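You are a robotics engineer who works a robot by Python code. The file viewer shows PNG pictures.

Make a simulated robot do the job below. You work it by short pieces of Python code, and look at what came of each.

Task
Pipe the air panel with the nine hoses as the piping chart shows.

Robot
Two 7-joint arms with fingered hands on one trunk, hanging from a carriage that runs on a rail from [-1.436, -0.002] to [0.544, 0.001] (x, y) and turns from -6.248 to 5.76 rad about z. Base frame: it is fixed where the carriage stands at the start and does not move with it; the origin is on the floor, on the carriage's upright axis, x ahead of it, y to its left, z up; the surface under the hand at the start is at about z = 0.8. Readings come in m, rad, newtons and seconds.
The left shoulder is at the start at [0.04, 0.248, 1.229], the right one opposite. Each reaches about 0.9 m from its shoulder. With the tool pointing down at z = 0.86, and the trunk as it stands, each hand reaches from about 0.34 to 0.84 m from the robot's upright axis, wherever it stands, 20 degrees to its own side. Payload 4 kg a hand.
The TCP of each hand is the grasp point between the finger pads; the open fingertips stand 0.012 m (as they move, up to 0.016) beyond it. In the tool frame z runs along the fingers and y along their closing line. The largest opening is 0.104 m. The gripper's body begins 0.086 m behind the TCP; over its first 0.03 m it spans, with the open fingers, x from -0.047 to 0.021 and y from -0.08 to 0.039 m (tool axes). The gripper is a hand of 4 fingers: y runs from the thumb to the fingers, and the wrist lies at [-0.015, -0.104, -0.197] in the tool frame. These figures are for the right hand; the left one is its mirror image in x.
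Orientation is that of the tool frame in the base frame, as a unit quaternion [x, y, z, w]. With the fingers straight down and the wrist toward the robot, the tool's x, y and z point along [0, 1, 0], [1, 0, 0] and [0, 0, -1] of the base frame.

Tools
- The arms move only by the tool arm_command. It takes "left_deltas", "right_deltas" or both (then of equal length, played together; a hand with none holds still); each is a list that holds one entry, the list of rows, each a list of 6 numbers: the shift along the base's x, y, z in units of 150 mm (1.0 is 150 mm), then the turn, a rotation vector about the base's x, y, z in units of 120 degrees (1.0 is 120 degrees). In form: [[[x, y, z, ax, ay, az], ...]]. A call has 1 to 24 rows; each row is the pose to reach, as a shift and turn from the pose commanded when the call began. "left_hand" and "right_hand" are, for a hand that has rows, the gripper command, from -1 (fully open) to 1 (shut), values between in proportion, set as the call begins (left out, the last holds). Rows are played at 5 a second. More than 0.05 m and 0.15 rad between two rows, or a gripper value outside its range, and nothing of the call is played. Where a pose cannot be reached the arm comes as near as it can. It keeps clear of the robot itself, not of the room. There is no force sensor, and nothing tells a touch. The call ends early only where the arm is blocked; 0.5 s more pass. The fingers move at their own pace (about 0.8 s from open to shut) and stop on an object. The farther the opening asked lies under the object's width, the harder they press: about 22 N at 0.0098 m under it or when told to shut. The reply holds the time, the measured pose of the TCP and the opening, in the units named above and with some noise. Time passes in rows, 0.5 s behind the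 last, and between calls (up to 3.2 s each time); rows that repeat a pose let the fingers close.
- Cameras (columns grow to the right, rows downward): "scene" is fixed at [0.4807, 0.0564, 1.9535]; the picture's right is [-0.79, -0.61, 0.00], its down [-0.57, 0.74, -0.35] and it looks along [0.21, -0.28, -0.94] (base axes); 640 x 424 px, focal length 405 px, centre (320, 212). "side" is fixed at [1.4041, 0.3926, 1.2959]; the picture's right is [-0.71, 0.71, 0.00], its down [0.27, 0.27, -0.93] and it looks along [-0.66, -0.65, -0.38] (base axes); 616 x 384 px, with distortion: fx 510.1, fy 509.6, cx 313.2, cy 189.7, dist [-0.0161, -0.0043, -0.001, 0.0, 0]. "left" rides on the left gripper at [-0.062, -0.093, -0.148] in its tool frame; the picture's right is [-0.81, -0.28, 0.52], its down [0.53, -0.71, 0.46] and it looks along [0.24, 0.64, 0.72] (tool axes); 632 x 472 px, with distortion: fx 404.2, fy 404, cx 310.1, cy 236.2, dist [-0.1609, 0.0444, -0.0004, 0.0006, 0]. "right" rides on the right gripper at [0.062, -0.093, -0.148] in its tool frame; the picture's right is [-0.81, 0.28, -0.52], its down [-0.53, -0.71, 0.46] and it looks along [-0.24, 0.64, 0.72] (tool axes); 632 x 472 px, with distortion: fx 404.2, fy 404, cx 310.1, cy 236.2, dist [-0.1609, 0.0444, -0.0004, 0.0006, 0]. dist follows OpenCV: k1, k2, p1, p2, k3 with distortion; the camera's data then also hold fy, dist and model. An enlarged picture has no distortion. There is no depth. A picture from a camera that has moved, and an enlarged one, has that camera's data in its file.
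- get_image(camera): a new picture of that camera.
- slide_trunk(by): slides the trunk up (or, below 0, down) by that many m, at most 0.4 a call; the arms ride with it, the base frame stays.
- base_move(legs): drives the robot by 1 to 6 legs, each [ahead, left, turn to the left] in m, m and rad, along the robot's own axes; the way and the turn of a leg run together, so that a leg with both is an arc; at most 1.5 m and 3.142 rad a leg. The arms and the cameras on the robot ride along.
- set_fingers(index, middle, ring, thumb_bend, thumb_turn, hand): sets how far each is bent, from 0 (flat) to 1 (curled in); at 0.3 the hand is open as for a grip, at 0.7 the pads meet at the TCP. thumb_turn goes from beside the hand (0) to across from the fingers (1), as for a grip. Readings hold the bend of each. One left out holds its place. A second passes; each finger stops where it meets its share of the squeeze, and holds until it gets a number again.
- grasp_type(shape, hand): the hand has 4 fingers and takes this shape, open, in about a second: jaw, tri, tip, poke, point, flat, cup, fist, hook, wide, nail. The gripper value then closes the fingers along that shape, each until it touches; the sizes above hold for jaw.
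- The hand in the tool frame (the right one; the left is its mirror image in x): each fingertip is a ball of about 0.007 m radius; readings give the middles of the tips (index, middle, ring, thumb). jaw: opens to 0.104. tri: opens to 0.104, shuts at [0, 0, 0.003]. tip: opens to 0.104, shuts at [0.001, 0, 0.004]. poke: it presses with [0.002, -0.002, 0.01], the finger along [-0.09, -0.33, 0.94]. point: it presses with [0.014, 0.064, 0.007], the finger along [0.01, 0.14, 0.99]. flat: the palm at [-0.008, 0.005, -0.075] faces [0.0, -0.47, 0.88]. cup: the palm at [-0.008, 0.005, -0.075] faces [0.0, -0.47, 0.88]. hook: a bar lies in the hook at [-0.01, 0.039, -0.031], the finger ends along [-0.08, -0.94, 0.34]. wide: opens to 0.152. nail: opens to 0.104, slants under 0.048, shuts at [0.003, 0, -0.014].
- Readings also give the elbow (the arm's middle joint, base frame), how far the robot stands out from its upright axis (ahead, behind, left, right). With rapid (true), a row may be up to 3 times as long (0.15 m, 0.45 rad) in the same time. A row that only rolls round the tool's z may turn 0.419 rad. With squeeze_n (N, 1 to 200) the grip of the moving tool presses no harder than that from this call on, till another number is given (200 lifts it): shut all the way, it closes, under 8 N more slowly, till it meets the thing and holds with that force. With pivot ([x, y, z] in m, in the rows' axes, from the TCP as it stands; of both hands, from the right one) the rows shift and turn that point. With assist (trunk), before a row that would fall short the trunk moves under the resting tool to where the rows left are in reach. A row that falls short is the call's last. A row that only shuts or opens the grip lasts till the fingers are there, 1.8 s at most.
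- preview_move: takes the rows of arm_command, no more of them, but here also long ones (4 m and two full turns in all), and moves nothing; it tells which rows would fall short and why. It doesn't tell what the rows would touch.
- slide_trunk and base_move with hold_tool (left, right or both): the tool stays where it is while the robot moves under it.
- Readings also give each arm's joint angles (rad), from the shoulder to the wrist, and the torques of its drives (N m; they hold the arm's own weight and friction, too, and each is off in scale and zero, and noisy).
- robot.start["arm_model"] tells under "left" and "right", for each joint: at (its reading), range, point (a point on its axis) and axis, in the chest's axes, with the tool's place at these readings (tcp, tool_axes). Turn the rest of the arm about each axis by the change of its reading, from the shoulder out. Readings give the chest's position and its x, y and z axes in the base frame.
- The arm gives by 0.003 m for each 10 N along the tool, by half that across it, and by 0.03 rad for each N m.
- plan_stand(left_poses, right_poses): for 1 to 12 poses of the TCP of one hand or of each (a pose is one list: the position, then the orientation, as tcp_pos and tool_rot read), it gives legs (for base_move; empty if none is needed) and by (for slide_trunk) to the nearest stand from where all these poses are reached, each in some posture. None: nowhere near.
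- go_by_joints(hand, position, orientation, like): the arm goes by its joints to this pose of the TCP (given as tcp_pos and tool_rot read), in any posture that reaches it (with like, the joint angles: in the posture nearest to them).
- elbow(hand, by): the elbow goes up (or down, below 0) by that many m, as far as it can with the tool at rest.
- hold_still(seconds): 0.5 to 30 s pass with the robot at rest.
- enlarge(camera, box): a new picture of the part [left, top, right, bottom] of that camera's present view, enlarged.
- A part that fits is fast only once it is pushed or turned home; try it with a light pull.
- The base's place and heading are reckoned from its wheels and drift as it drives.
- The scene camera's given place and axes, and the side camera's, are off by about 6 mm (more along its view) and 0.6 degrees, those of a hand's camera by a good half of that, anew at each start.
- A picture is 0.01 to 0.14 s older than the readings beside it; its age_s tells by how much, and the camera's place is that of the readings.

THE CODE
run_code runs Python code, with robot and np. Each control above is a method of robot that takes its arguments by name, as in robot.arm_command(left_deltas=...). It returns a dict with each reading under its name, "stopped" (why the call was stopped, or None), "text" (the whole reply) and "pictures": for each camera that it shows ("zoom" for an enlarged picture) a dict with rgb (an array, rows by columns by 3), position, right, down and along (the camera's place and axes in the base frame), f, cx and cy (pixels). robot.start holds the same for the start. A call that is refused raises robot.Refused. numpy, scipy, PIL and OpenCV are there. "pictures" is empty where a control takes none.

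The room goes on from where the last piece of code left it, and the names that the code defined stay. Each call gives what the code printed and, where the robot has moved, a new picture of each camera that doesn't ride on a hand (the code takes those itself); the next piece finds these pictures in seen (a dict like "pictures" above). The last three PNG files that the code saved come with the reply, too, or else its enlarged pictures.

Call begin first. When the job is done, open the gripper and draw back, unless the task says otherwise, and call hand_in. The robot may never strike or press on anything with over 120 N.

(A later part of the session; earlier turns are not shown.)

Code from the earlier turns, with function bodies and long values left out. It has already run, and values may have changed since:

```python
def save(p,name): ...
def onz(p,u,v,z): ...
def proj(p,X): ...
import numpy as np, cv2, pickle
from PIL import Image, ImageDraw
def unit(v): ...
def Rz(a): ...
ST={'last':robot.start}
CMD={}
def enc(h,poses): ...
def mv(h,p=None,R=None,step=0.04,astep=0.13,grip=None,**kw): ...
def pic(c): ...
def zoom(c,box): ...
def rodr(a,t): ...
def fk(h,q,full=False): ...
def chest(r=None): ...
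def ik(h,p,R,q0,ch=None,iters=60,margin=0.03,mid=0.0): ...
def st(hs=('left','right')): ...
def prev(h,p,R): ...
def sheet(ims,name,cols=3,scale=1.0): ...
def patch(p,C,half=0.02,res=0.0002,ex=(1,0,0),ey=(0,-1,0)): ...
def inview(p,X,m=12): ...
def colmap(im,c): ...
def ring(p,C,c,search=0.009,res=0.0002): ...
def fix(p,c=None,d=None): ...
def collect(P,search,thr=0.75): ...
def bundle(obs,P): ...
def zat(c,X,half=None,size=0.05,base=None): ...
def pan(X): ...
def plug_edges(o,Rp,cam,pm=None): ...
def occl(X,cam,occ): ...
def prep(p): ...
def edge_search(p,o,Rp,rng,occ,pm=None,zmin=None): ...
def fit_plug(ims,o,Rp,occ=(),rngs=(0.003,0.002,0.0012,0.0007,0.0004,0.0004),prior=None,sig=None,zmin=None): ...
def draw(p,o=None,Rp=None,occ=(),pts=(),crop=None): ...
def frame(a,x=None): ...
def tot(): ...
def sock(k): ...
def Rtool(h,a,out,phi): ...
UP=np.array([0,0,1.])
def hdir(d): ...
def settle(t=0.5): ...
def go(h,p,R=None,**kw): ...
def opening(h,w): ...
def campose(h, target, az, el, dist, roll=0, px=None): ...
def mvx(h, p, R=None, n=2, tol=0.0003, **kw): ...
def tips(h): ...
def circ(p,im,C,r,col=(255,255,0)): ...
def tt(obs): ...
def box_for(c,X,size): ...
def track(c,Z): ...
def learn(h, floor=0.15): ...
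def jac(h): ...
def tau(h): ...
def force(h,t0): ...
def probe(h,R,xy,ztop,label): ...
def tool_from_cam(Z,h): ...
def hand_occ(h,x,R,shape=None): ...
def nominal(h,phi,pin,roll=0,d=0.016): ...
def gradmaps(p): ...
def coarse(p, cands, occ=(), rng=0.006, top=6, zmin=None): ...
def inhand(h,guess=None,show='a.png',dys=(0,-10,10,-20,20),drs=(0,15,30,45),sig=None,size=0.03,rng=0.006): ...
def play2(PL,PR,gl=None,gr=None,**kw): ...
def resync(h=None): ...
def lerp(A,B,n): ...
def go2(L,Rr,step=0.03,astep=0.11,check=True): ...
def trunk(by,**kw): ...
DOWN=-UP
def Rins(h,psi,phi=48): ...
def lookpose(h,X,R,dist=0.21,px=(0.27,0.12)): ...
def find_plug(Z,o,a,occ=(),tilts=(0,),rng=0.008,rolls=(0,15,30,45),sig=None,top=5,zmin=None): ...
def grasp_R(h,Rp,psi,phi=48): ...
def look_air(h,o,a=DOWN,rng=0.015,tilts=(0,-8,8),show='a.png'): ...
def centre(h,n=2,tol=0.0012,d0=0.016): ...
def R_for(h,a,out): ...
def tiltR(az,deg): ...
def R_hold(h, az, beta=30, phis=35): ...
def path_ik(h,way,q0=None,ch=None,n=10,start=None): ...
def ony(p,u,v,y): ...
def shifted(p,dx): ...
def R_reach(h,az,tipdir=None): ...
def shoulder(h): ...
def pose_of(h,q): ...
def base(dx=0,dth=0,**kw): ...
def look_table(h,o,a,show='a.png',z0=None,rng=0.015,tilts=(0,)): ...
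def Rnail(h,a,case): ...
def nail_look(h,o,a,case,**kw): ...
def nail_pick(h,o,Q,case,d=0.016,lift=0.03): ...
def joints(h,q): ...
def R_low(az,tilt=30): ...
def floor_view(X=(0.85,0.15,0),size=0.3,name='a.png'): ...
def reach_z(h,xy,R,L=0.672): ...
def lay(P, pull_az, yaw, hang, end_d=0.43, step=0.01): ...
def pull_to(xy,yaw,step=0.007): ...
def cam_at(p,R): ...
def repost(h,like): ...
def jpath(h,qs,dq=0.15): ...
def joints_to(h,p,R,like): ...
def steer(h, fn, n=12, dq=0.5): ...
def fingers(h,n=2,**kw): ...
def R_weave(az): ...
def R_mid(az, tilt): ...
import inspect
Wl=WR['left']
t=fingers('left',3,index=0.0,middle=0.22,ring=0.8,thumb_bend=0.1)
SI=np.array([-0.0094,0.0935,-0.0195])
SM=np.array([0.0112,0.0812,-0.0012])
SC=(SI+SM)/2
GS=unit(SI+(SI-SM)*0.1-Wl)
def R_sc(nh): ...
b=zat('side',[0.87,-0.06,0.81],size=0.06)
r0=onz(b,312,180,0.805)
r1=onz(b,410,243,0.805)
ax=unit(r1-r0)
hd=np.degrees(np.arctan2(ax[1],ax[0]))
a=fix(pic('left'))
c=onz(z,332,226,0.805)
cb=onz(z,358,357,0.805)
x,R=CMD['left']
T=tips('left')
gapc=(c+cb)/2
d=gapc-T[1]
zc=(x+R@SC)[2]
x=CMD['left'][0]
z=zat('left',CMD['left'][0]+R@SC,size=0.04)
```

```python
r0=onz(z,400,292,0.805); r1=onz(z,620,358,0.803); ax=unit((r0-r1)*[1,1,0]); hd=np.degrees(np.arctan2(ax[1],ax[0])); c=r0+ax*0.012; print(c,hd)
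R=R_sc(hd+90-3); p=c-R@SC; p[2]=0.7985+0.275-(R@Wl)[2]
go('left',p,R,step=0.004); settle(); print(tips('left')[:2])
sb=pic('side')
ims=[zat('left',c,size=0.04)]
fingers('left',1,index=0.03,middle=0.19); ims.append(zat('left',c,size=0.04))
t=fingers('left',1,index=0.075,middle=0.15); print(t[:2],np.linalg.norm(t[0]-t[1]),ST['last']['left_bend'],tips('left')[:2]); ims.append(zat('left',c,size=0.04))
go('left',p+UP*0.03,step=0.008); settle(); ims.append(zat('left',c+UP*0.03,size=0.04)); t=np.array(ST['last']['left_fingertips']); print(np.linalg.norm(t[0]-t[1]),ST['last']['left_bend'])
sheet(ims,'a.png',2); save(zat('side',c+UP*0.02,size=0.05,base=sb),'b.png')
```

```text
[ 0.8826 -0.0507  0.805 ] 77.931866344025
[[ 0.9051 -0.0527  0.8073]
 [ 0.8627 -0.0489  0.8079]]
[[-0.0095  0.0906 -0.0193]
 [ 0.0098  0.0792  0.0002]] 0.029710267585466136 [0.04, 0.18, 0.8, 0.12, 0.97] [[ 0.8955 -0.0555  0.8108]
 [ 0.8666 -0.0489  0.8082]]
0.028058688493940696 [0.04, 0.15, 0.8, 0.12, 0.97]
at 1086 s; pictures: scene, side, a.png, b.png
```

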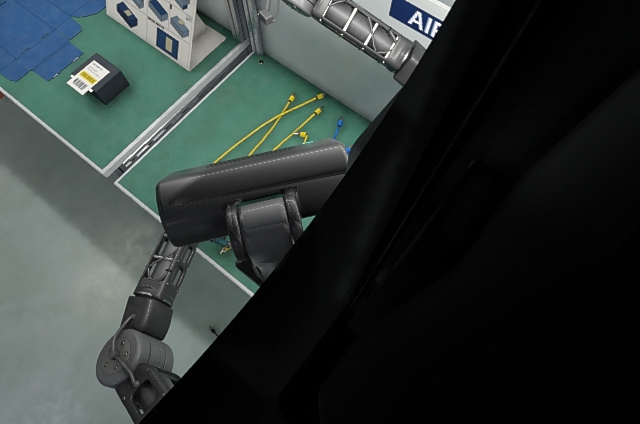

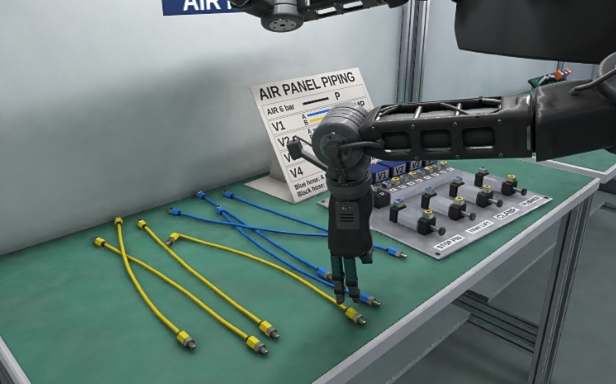

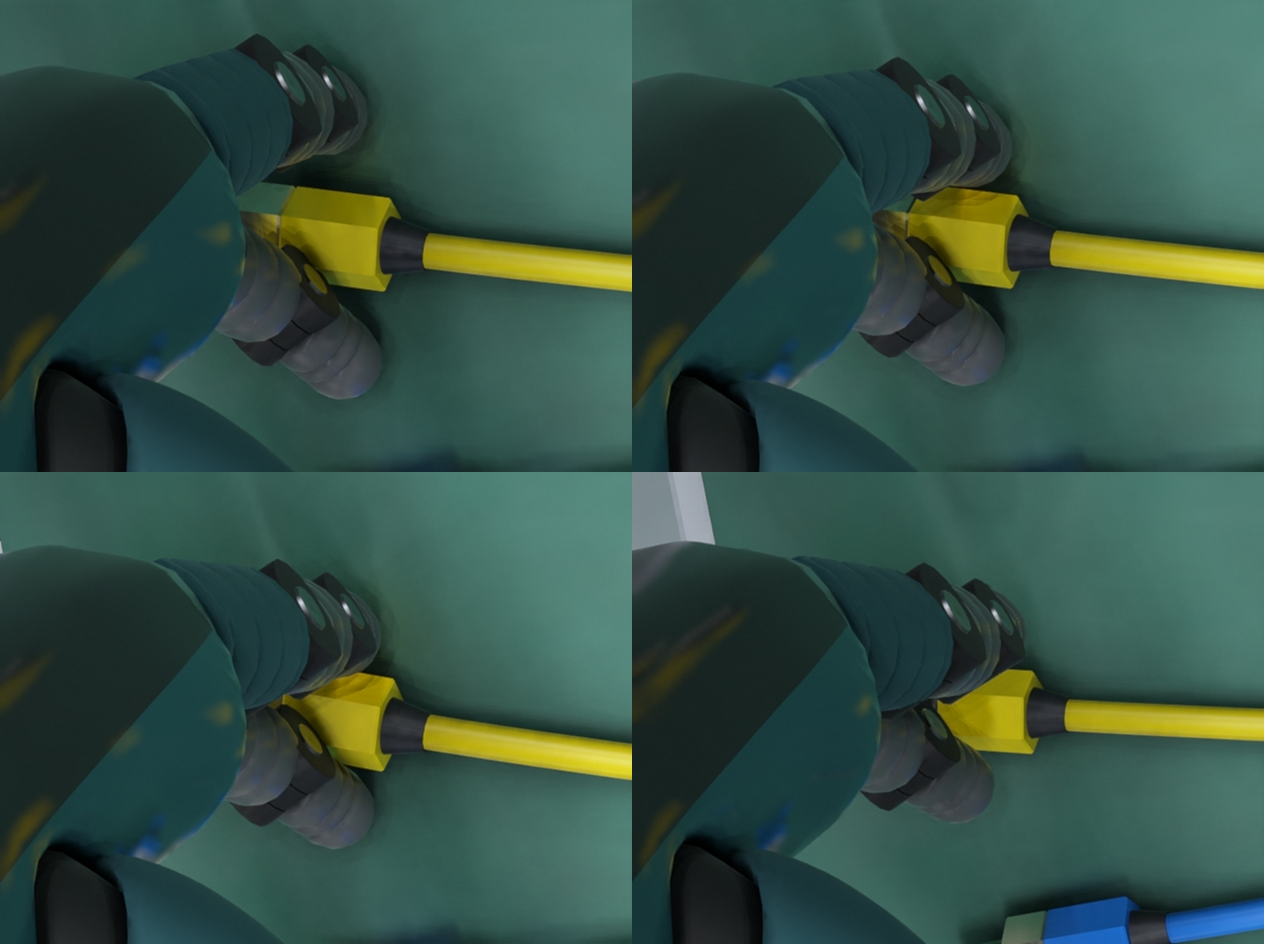

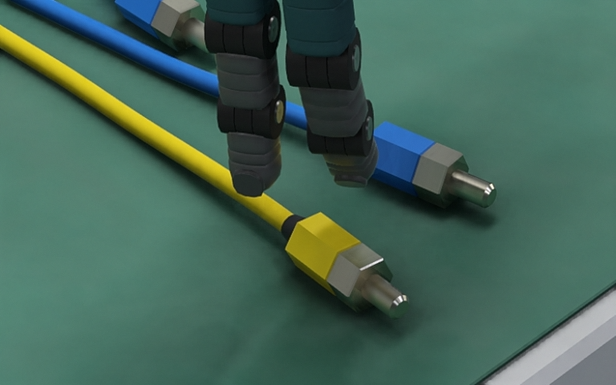

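```python
fingers('left',1,index=0.0,middle=0.22); settle()
z=zat('left',c+UP*0.01,size=0.04); 
o,Q,s=find_plug(z,c+ax*0.013,ax,(),rng=0.01)[:3]; print(o,Q[:,2],s)
Image.fromarray(draw(z,o,Q)).save('b.png')
```

```text
[ 0.8821 -0.0307  0.8078] [0.1613 0.9866 0.0232] 0.6323309463067172
at 1087 s; pictures: scene, side, b.png
```

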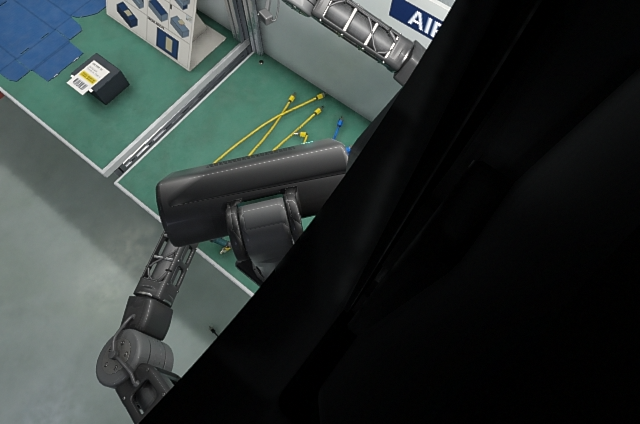

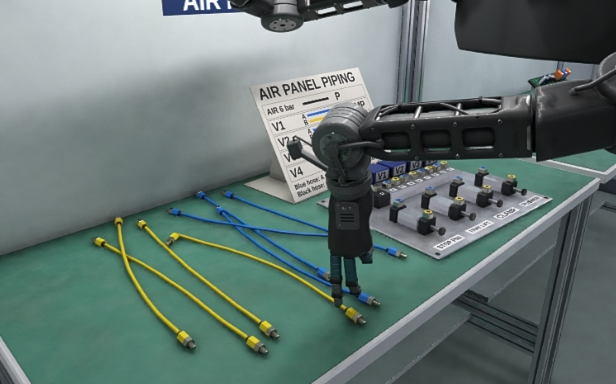

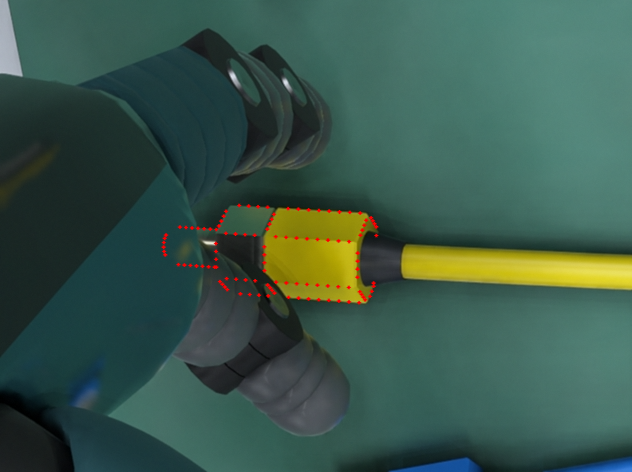

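```python
o2=onz(z,*proj(z,o),0.805); ax=unit(Q[:,2]*[1,1,0]); hd=np.degrees(np.arctan2(ax[1],ax[0])); c=o2-ax*0.014
R=R_sc(hd+90); p=c-R@SC; p[2]=0.7985+0.275-(R@Wl)[2]
go('left',p+UP*0.015,R,step=0.008); learn('left'); t0=tau('left'); go('left',p,R,step=0.004); settle(); print(tips('left')[:2],force('left',t0))
def S(): return zat('side',c+UP*0.01,size=0.03,base=sb)
def rep(): t=np.array(ST['last']['left_fingertips']); print(ST['last']['left_bend'],round(np.linalg.norm(t[0]-t[1]),4),np.round(tips('left')[:2,2],4))
ims=[S()]
fingers('left',1,middle=0.17); rep()
fingers('left',1,index=0.06); rep(); ims.append(S())
fingers('left',1,index=0.10); rep(); 
fingers('left',1,middle=0.15); rep(); ims.append(S())
go('left',p+UP*0.006,step=0.003); rep(); ims.append(S())
go('left',p+UP*0.03,step=0.006); rep(); ims.append(S()); ims.append(zat('left',c+UP*0.03,size=0.04))
sheet(ims,'a.png',2)
```

```text
[[ 0.9012 -0.0438  0.8096]
 [ 0.8596 -0.0449  0.8117]] [ 0.3912 -0.8828 -1.5576]
[0.0, 0.17, 0.8, 0.12, 0.97] 0.0364 [0.8114 0.8095]
[0.05, 0.17, 0.8, 0.12, 0.97] 0.0273 [0.8105 0.8087]
[0.08, 0.17, 0.8, 0.12, 0.97] 0.0261 [0.8086 0.8085]
[0.07, 0.16, 0.8, 0.12, 0.97] 0.0251 [0.8102 0.8081]
[0.1, 0.13, 0.8, 0.12, 0.97] 0.0246 [0.8145 0.8097]
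[0.11, 0.19, 0.8, 0.12, 0.97] 0.0192 [0.838  0.8361]
at 1097 s; pictures: scene, side, a.png
```

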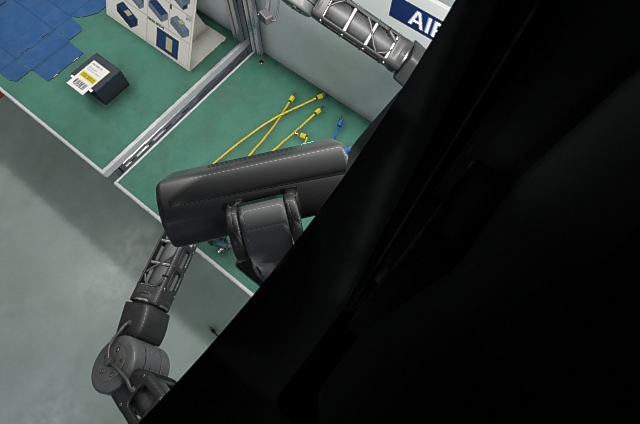

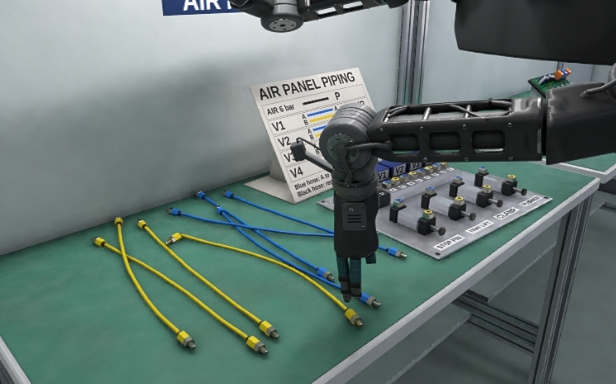

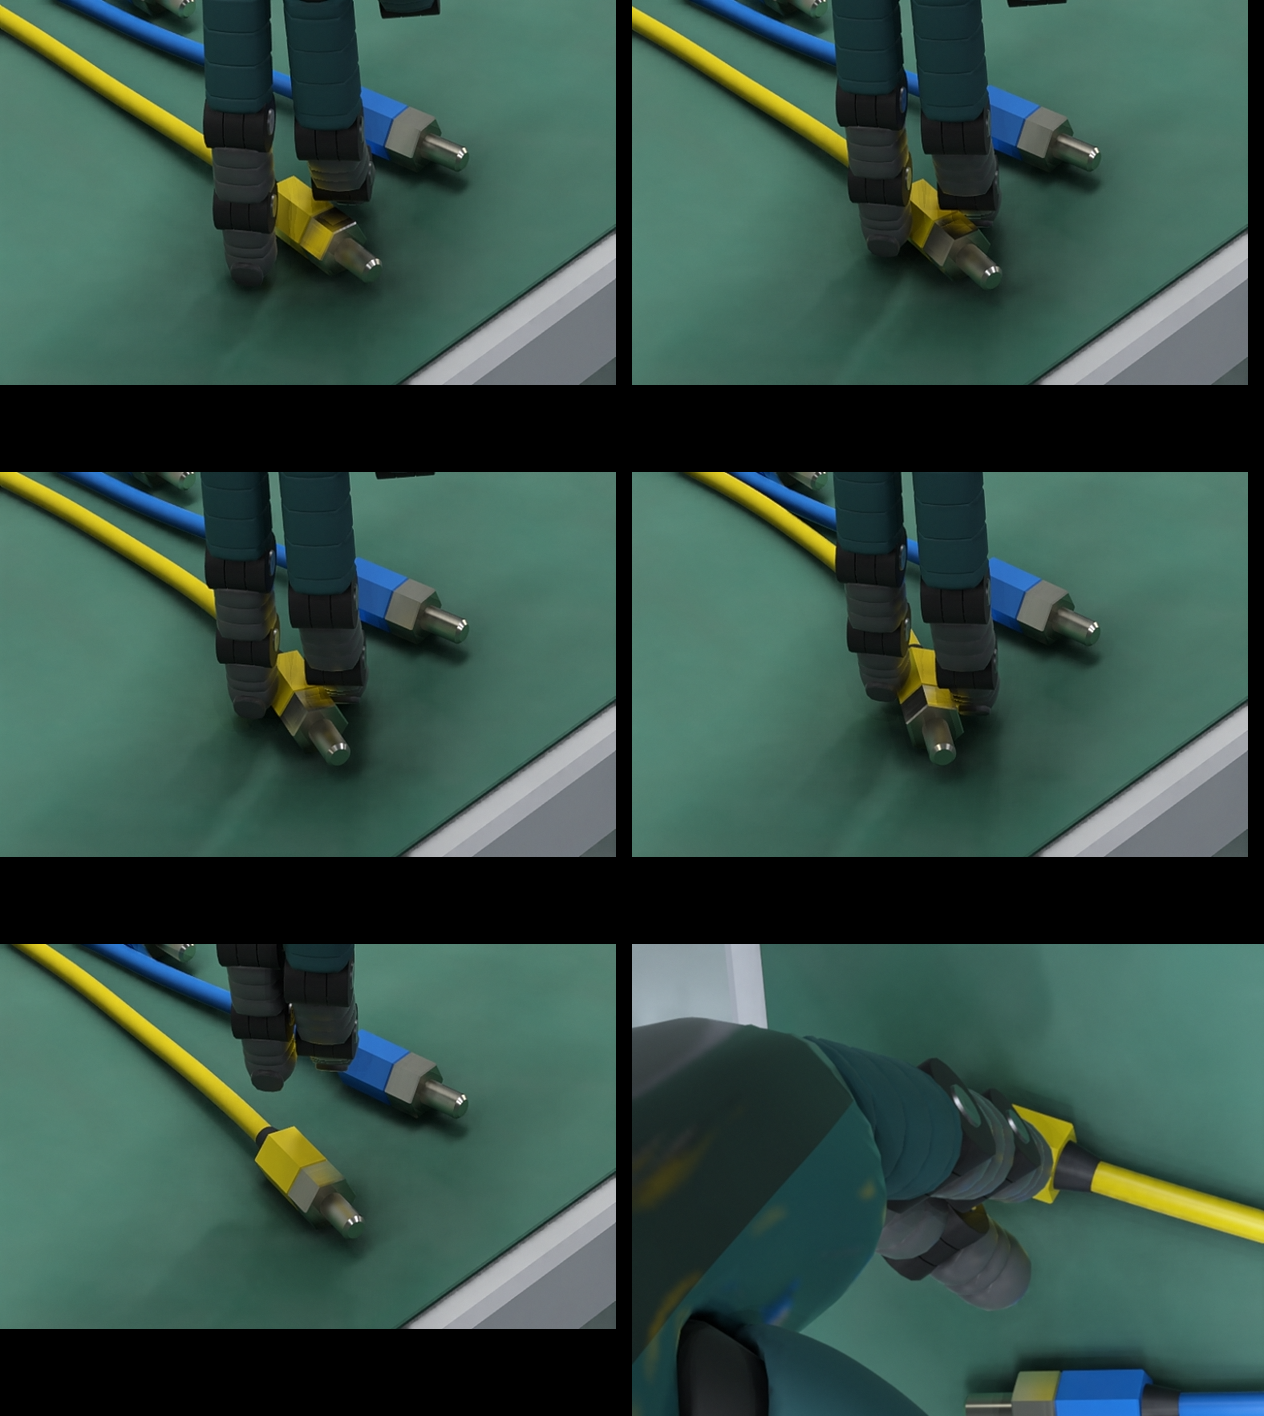

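```python
def sc_find(c,ax,zs=0.805,rng=0.012):
    z=zat('left',c+UP*0.01,size=0.045); x,R=tool_from_cam(z,'left'); T=tips('left')
    occ=[(T[0],0.009),(T[1],0.009)]+[(T[k]+(x+R@np.array([[-0.008,0.05,-0.06],[0.011,0.05,-0.06]][k])-T[k])*s+R@np.array([0,1,-0.6])*0.012*k*np.sin(np.pi*s),0.01) for k in (0,1) for s in (0.2,0.4,0.6,0.8,1.0)]
    best=None
    for dh in (0,-12,12):
        a=Rz(dh)@ax; o,Q,s=find_plug(z,c+a*0.014,a,occ,rng=rng)[:3]
        if best is None or s>best[2]: best=(o,Q,s)
    o,Q,s=best; o2=onz(z,*proj(z,o),zs); ax=unit(Q[:,2]*[1,1,0]); print('plug',np.round(o,4),'hd',round(np.degrees(np.arctan2(ax[1],ax[0]))),'score',round(s,2))
    return o2-ax*0.014,ax,draw(z,o,Q,occ)
def sc_trial(c,ax,zw,seq,dyaw=0,back=0.0,lift=0.03,hold=(0.5,3),carry=(0,0,0)):
    hd=np.degrees(np.arctan2(ax[1],ax[0])); R=R_sc(hd+90+dyaw); p=c-ax*back-R@SC; p[2]=zw-(R@Wl)[2]
    go('left',p+UP*0.015,R,step=0.008); learn('left'); t0=tau('left'); go('left',p,R,step=0.004); print(np.round(tips('left')[:2,2],4),np.round(force('left',t0),1))
    S=lambda dz=0.012: zat('side',c+UP*dz,size=0.035,base=sb)
    ims=[]
    for kw in seq: fingers('left',1,**kw); rep()
    ims.append(S())
    go('left',p+UP*0.006,step=0.003); rep(); ims.append(S())
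    go('left',p+UP*lift+carry,step=0.008); rep(); ims.append(S(0.025))
    for t in hold[1:]: settle(t); rep(); ims.append(S(0.025))
    return ims
fingers('left',1,index=0.0,middle=0.22); settle()
c,ax,im=sc_find(c+[0.008,0.005,0],Rz(-10)@ax)
ims=sc_trial(c,ax,0.7985+0.275,[dict(middle=0.17),dict(index=0.065)],dyaw=8)
sheet(ims+[im],'a.png',2)
```

```text
plug [ 0.8875 -0.031   0.808 ] hd 72 score 0.87
[0.8077 0.8107] [-0.   0.5  1.1]
[0.0, 0.18, 0.8, 0.12, 0.97] 0.0372 [0.81   0.8088]
[0.07, 0.17, 0.8, 0.12, 0.97] 0.0277 [0.8107 0.807 ]
[0.03, 0.15, 0.8, 0.12, 0.97] 0.0281 [0.8141 0.8119]
[0.06, 0.17, 0.8, 0.12, 0.97] 0.0293 [0.8374 0.8362]
[0.06, 0.17, 0.8, 0.12, 0.97] 0.0293 [0.8372 0.836 ]
at 1108 s; pictures: scene, side, a.png
```

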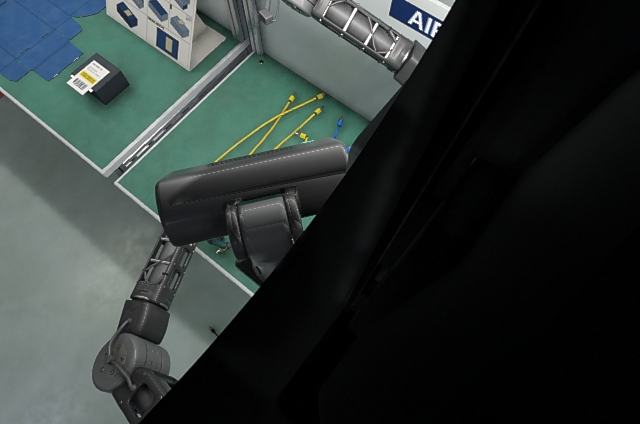

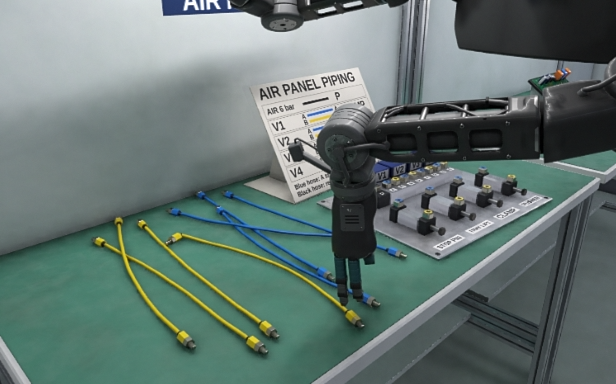

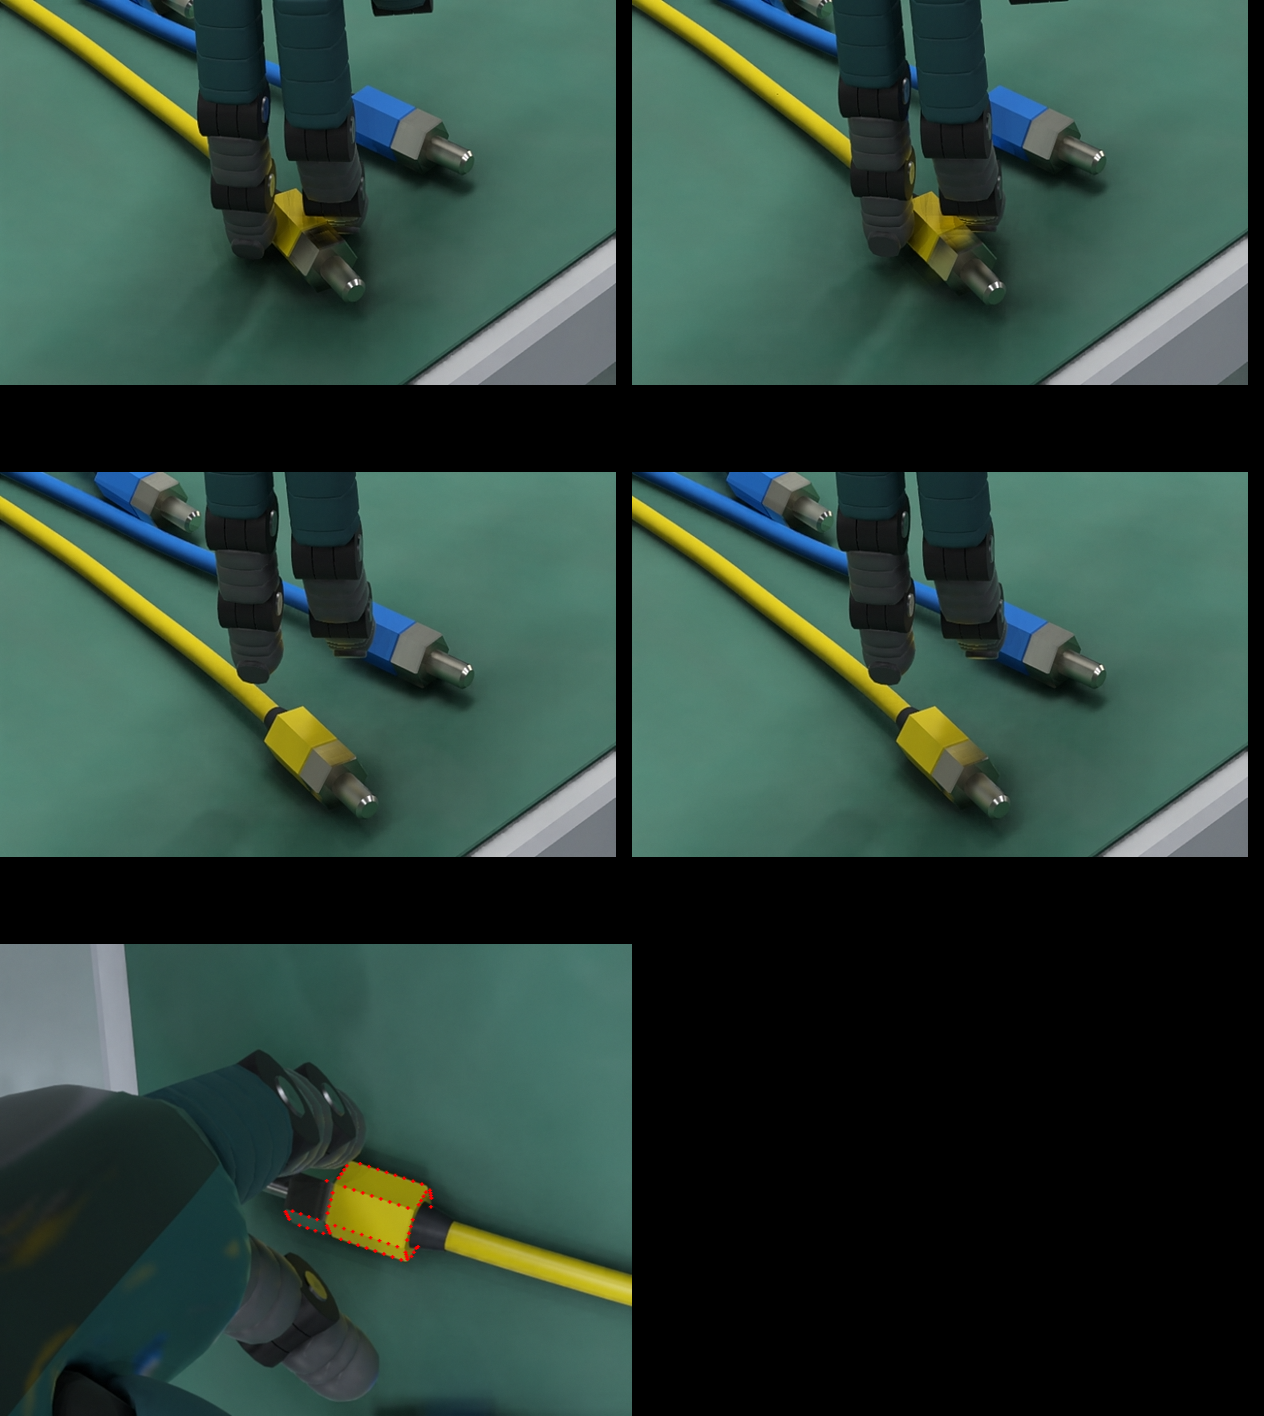

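```python
fingers('left',1,index=0.0,middle=0.22); settle()
c,ax,im=sc_find(c+[0.002,0.002,0],ax)
ims=sc_trial(c,ax,0.7995+0.275,[dict(middle=0.17),dict(index=0.09),dict(index=0.095)],dyaw=-12,back=-0.005,carry=np.array([0.01,-0.02,0]))
sheet(ims+[im,zat('left',tips('left')[:2].mean(0),size=0.04)],'a.png',2)
```

```text
plug [ 0.8896 -0.0274  0.8067] hd 74 score 0.86
[0.8088 0.8115] [ 0.1  0.5 -0.4]
[0.0, 0.16, 0.8, 0.12, 0.97] 0.0334 [0.8124 0.8096]
[0.08, 0.18, 0.8, 0.12, 0.97] 0.0275 [0.809  0.8085]
[0.08, 0.18, 0.8, 0.12, 0.97] 0.0255 [0.8118 0.8109]
[0.04, 0.16, 0.8, 0.12, 0.97] 0.0254 [0.8171 0.8139]
[0.05, 0.17, 0.8, 0.12, 0.97] 0.0301 [0.8374 0.8359]
[0.05, 0.17, 0.8, 0.12, 0.97] 0.0301 [0.8373 0.8358]
at 1121 s; pictures: scene, side, a.png
```

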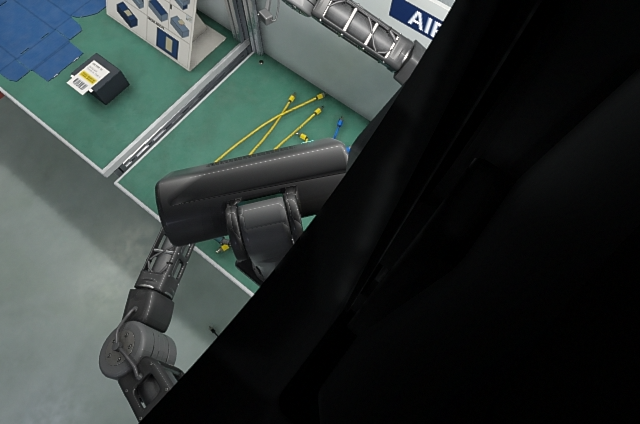

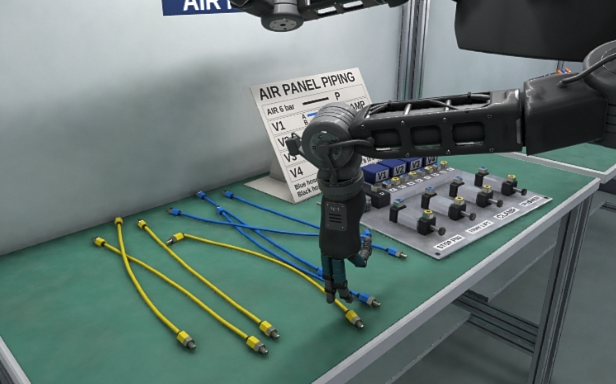

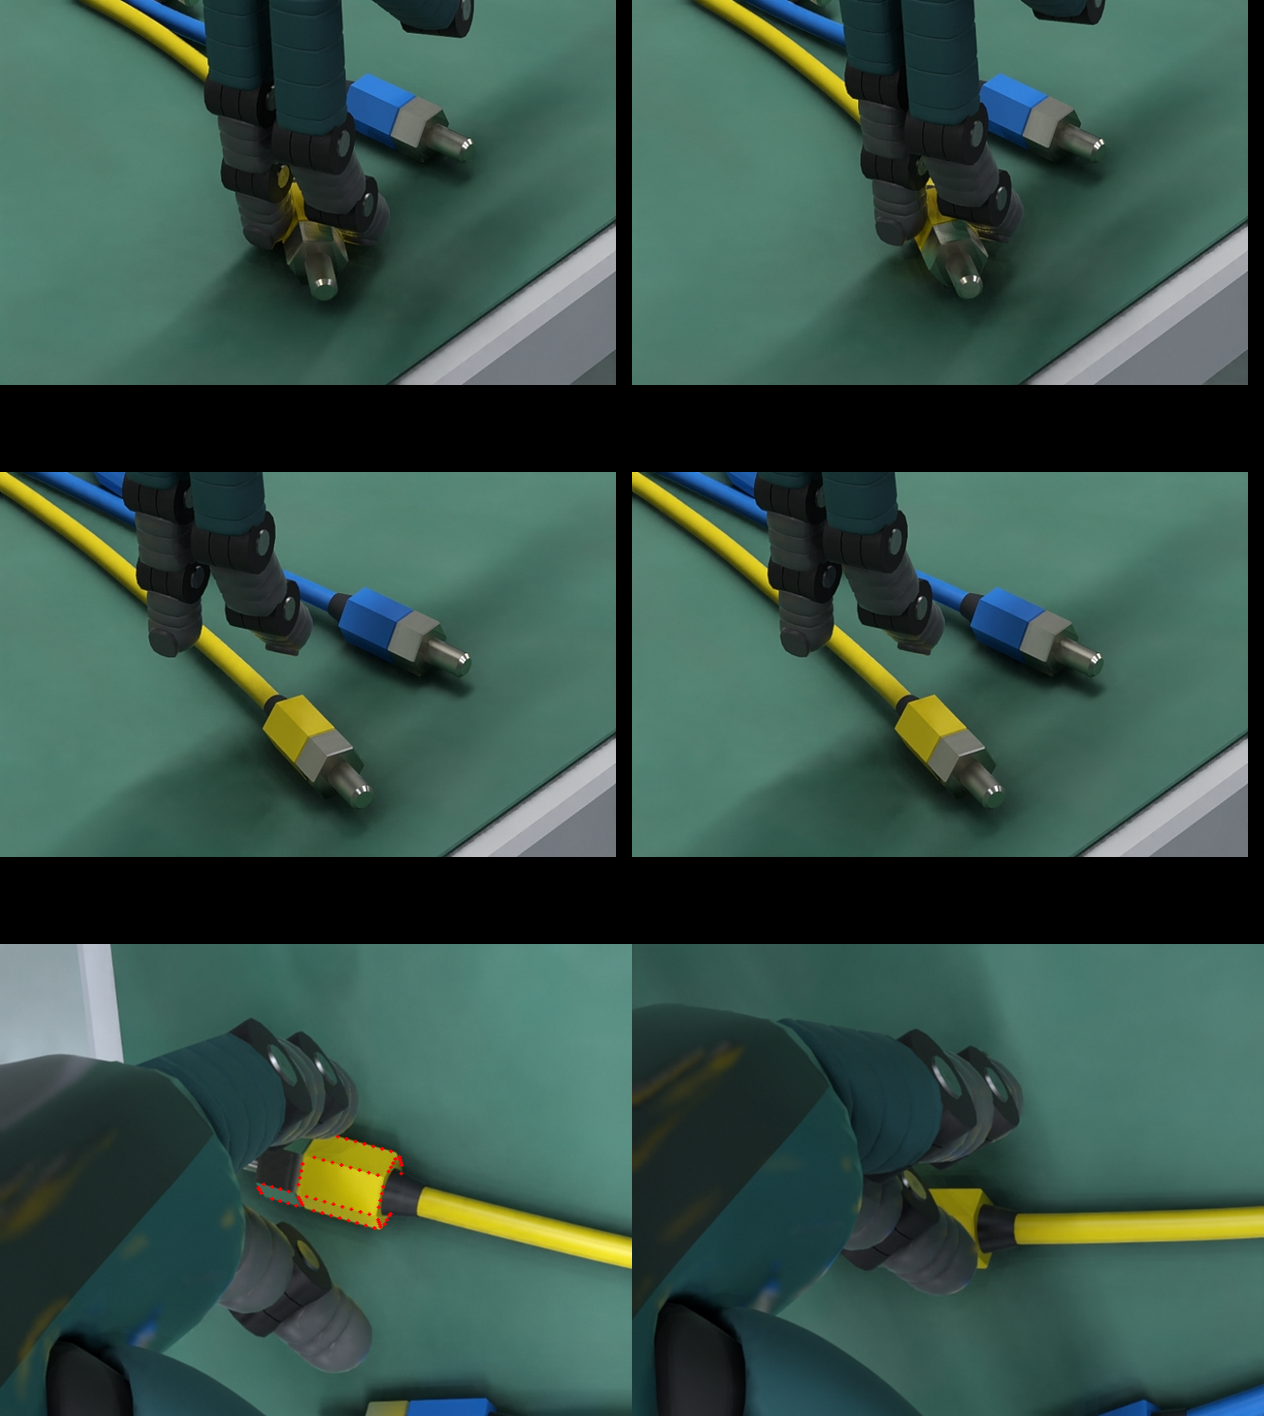

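```python
fingers('left',1,index=0.0,middle=0.22); settle()
c,ax,im=sc_find(c+[0.002,0.002,0],ax)
x,R=CMD['left']; go('left',x+UP*0.02,step=0.01)
TT=[]
fingers('left',3,index=0.0,middle=0.85,ring=0.22,thumb_bend=0.1)
for i in range(5): settle(0.5); TT.append(ST['last']['left_fingertips'])
TT=np.mean(TT,0); print(TT,ST['last']['left_bend'])
LI=np.array([-0.0108,0.0975,-0.0235]); LR=np.array([0.0288,0.0713,-0.0038])
GL=unit((LI+LR)/2-Wl); FL=np.array([0,-GL[2],GL[1]]); FL=unit(FL)
print('h',0.275-(LI-Wl)@GL,0.275-(LR-Wl)@GL,'f off',(LR-LI)@FL)
def R_lev(hd,side=0.0135):
    # hd: heading of the plug (hose to stem); the plug's line runs through the ring tip and 'side' ahead of the index tip
    d=LR-LI; d=d-GL*(d@GL); L=np.linalg.norm(d); n=d/L; m=np.cross(GL,n); m*=np.sign(m@FL); s=side/L
    a=n*np.sqrt(1-s*s)-m*s; w=hdir(hd)
    return np.c_[DOWN,w,np.cross(DOWN,w)]@np.c_[GL,a,np.cross(GL,a)].T
hd=np.degrees(np.arctan2(ax[1],ax[0])); R=R_lev(hd); S_=c+ax*0.0245; p=S_-R@LR; p[2]=0.800+0.275-(R@Wl)[2]
go('left',p+UP*0.02,R,step=0.015); settle(); st(['left']); print(tips('left'),S_)
sheet([im,zat('left',c+UP*0.01,size=0.045),zat('side',c+UP*0.015,size=0.04,base=sb)],'a.png',2)
```

```text
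plug [ 0.8915 -0.028   0.8166] hd 71 score 0.84
[[-0.0122  0.096  -0.0236]
 [ 0.0095 -0.0132 -0.0286]
 [ 0.0281  0.0702 -0.0044]
 [ 0.0011 -0.0745 -0.0054]] [0.0, 0.85, 0.22, 0.06, 0.97]
h 0.008572048393809262 0.014517095768127819 f off 0.032389551802947544
left [0.8345, 0.0018, 0.8808] q [1.157, 0.157, -1.667, 1.29, 1.258, -1.457, 0.454] elb [0.7432, 0.2691, 1.1947] open 0.1573
base [0.4049, 0.0008, -0.01] chest [0.4075, 0.0014, 1.3281] out [0.755, 0.094, 0.339, 0.604] t 1132.3
[[ 0.8888 -0.0632  0.8284]
 [ 0.8487  0.0007  0.9104]
 [ 0.8927 -0.0121  0.8344]
 [ 0.7982  0.034   0.9379]] [ 0.8943 -0.0125  0.805 ]
at 1132 s; pictures: scene, side, a.png
```

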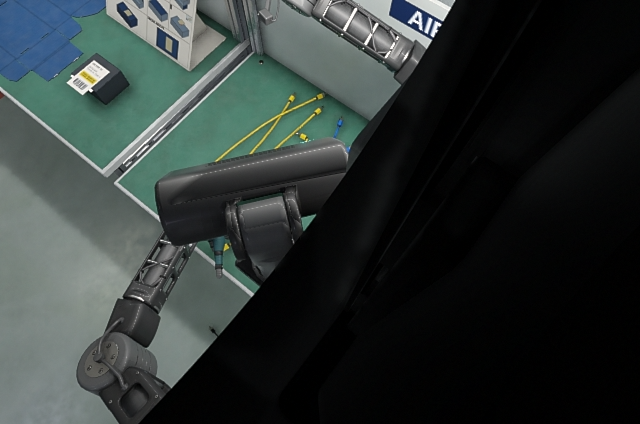

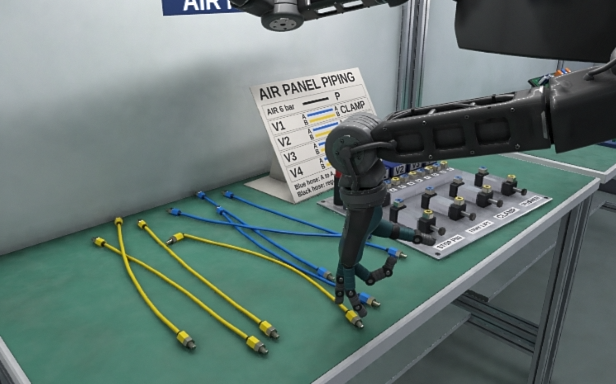

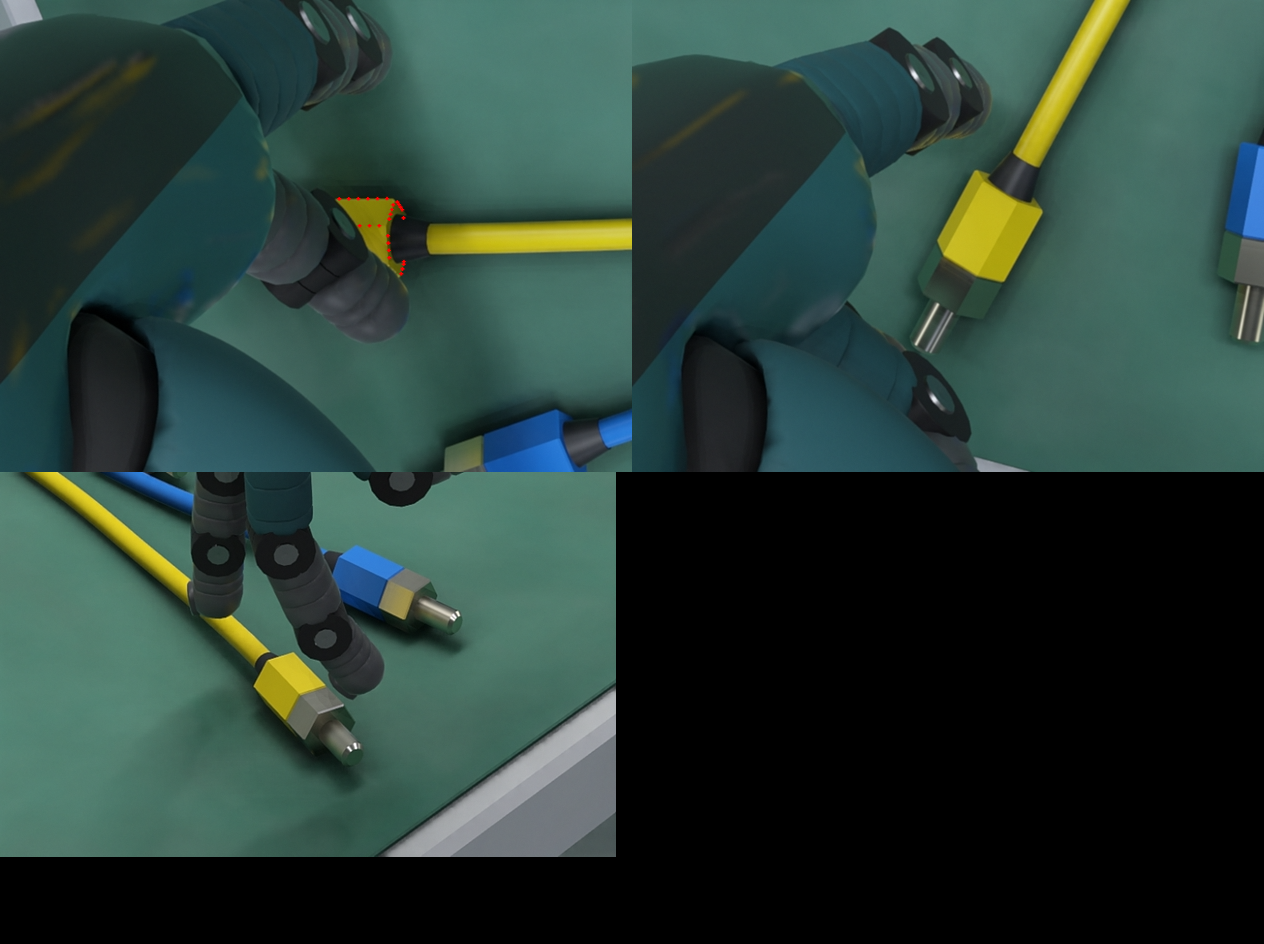

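```python
def lev_find(c,ax,zs=0.8065,rng=0.012):
    z=zat('left',c+UP*0.003,size=0.04); o,Q,s=find_plug(z,c+ax*0.014,ax,(),rng=rng)[:3]
    o2=onz(z,*proj(z,o),zs); ax=unit(Q[:,2]*[1,1,0]); print('plug',np.round(o,4),np.round(o2,4),'hd',round(np.degrees(np.arctan2(ax[1],ax[0]))),'score',round(s,2))
    return o2-ax*0.014,ax,draw(z,o,Q)
c,ax,im=lev_find(c,ax)
LR=np.array([0.0284,0.0705,-0.0042])
hd=np.degrees(np.arctan2(ax[1],ax[0])); R=R_lev(hd); S_=c+ax*0.0245; p=S_-R@LR; p[2]=0.800+0.275-(R@Wl)[2]
go('left',p+UP*0.010,R,step=0.005); learn('left'); t0=tau('left'); ims=[im]
for dz in (0.004,0.0015,-0.001):
    go('left',p+UP*dz,step=0.003); settle(); print(dz,np.round(tips('left')[[0,2]],4).tolist(),np.round(force('left',t0),1),ST['last']['left_bend']); ims.append(zat('side',c+UP*0.008,size=0.03,base=sb))
sheet(ims,'a.png',2)
```

```text
plug [ 0.8874 -0.023   0.8082] [ 0.8878 -0.0227  0.8065] hd 72 score 0.81
0.004 [[0.8878, -0.0636, 0.8136], [0.8916, -0.0125, 0.8195]] [ 0.8 -1.7 -1.5] [0.0, 0.85, 0.22, 0.06, 0.97]
0.0015 [[0.888, -0.0633, 0.8108], [0.8928, -0.0117, 0.8161]] [ 0.1 -0.5 -0. ] [0.0, 0.85, 0.22, 0.06, 0.97]
-0.001 [[0.8878, -0.0646, 0.8086], [0.8922, -0.0138, 0.8135]] [ 0.1 -0.4 -0.3] [0.0, 0.85, 0.22, 0.05, 0.97]
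at 1137 s; pictures: scene, side, a.png
```

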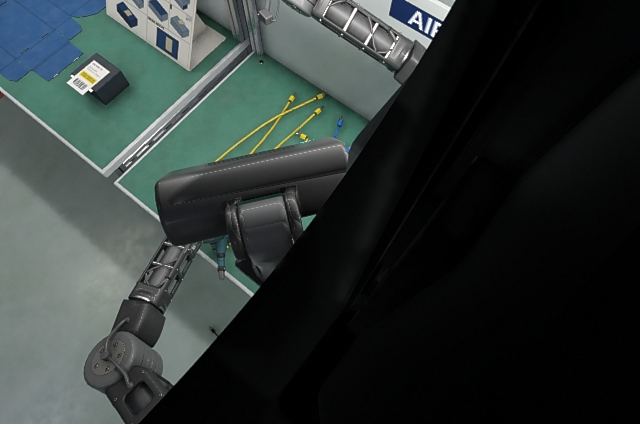

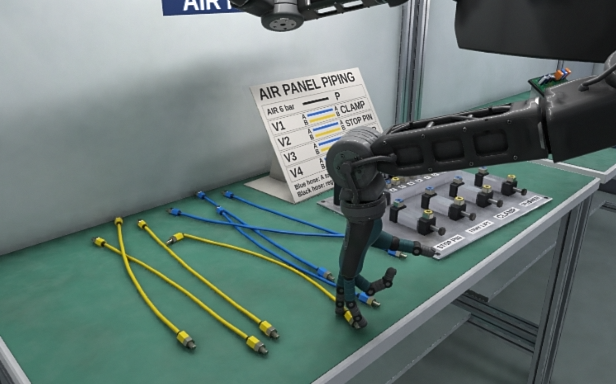

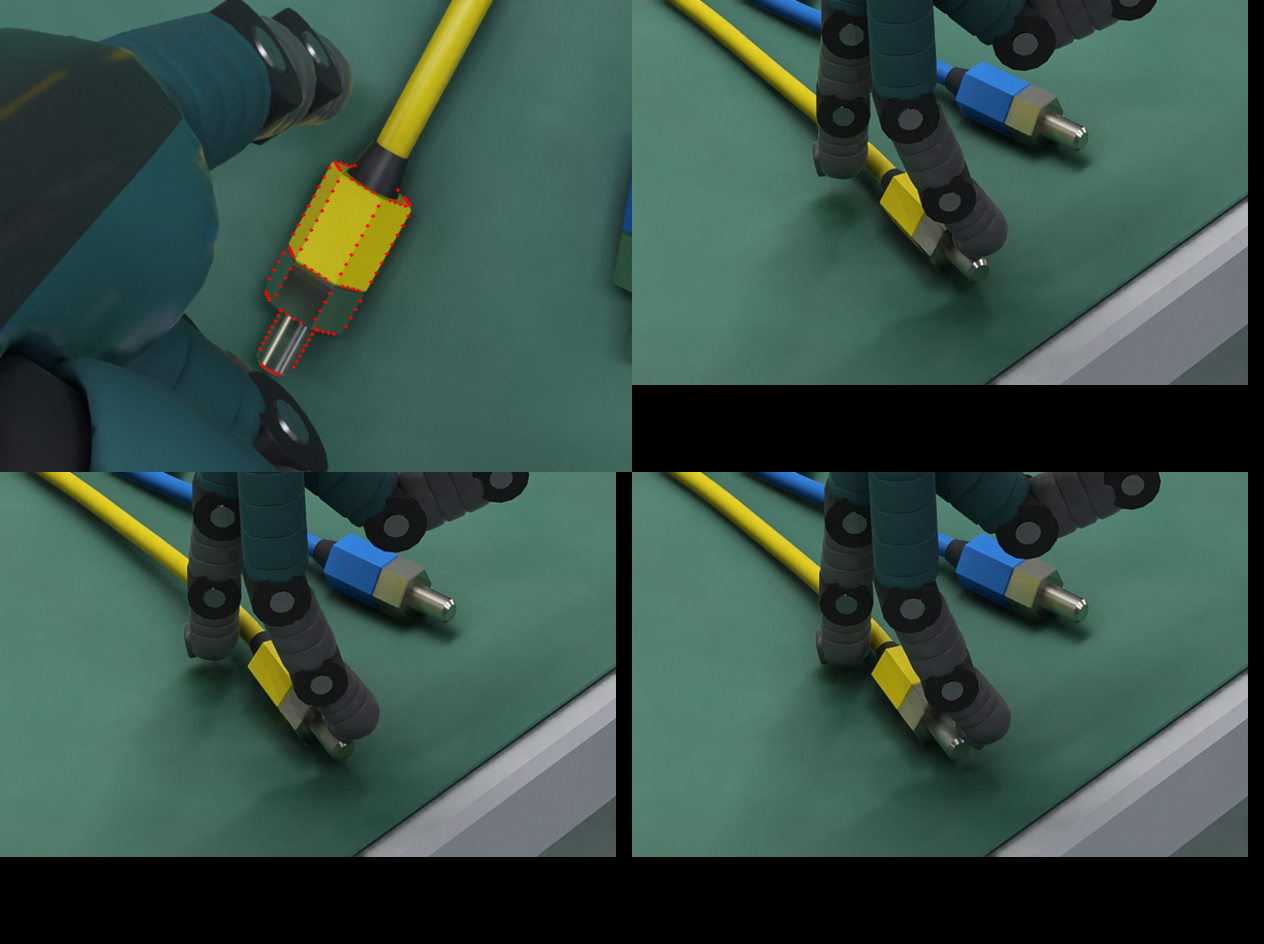

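```python
ims=[zat('left',c+UP*0.008,size=0.04)]
for bnd in (0.08,0.16,0.26,0.4):
    fingers('left',1,index=bnd); print(np.round(tips('left')[[0,2]],4).tolist(),ST['last']['left_bend']); ims.append(zat('side',c+UP*0.012,size=0.04,base=sb))
ims.append(zat('left',c+UP*0.008,size=0.05))
sheet(ims,'a.png',2)
```

```text
[[0.8819, -0.0567, 0.8087], [0.8935, -0.0147, 0.814]] [0.06, 0.85, 0.22, 0.06, 0.97]
[[0.8687, -0.0445, 0.812], [0.8933, -0.0144, 0.8151]] [0.17, 0.85, 0.21, 0.06, 0.98]
[[0.8619, -0.0338, 0.8163], [0.8916, -0.0114, 0.8141]] [0.26, 0.85, 0.22, 0.05, 0.97]
[[0.857, -0.0283, 0.8174], [0.8905, -0.0101, 0.8143]] [0.32, 0.85, 0.23, 0.05, 0.97]
at 1143 s; pictures: scene, side, a.png
```

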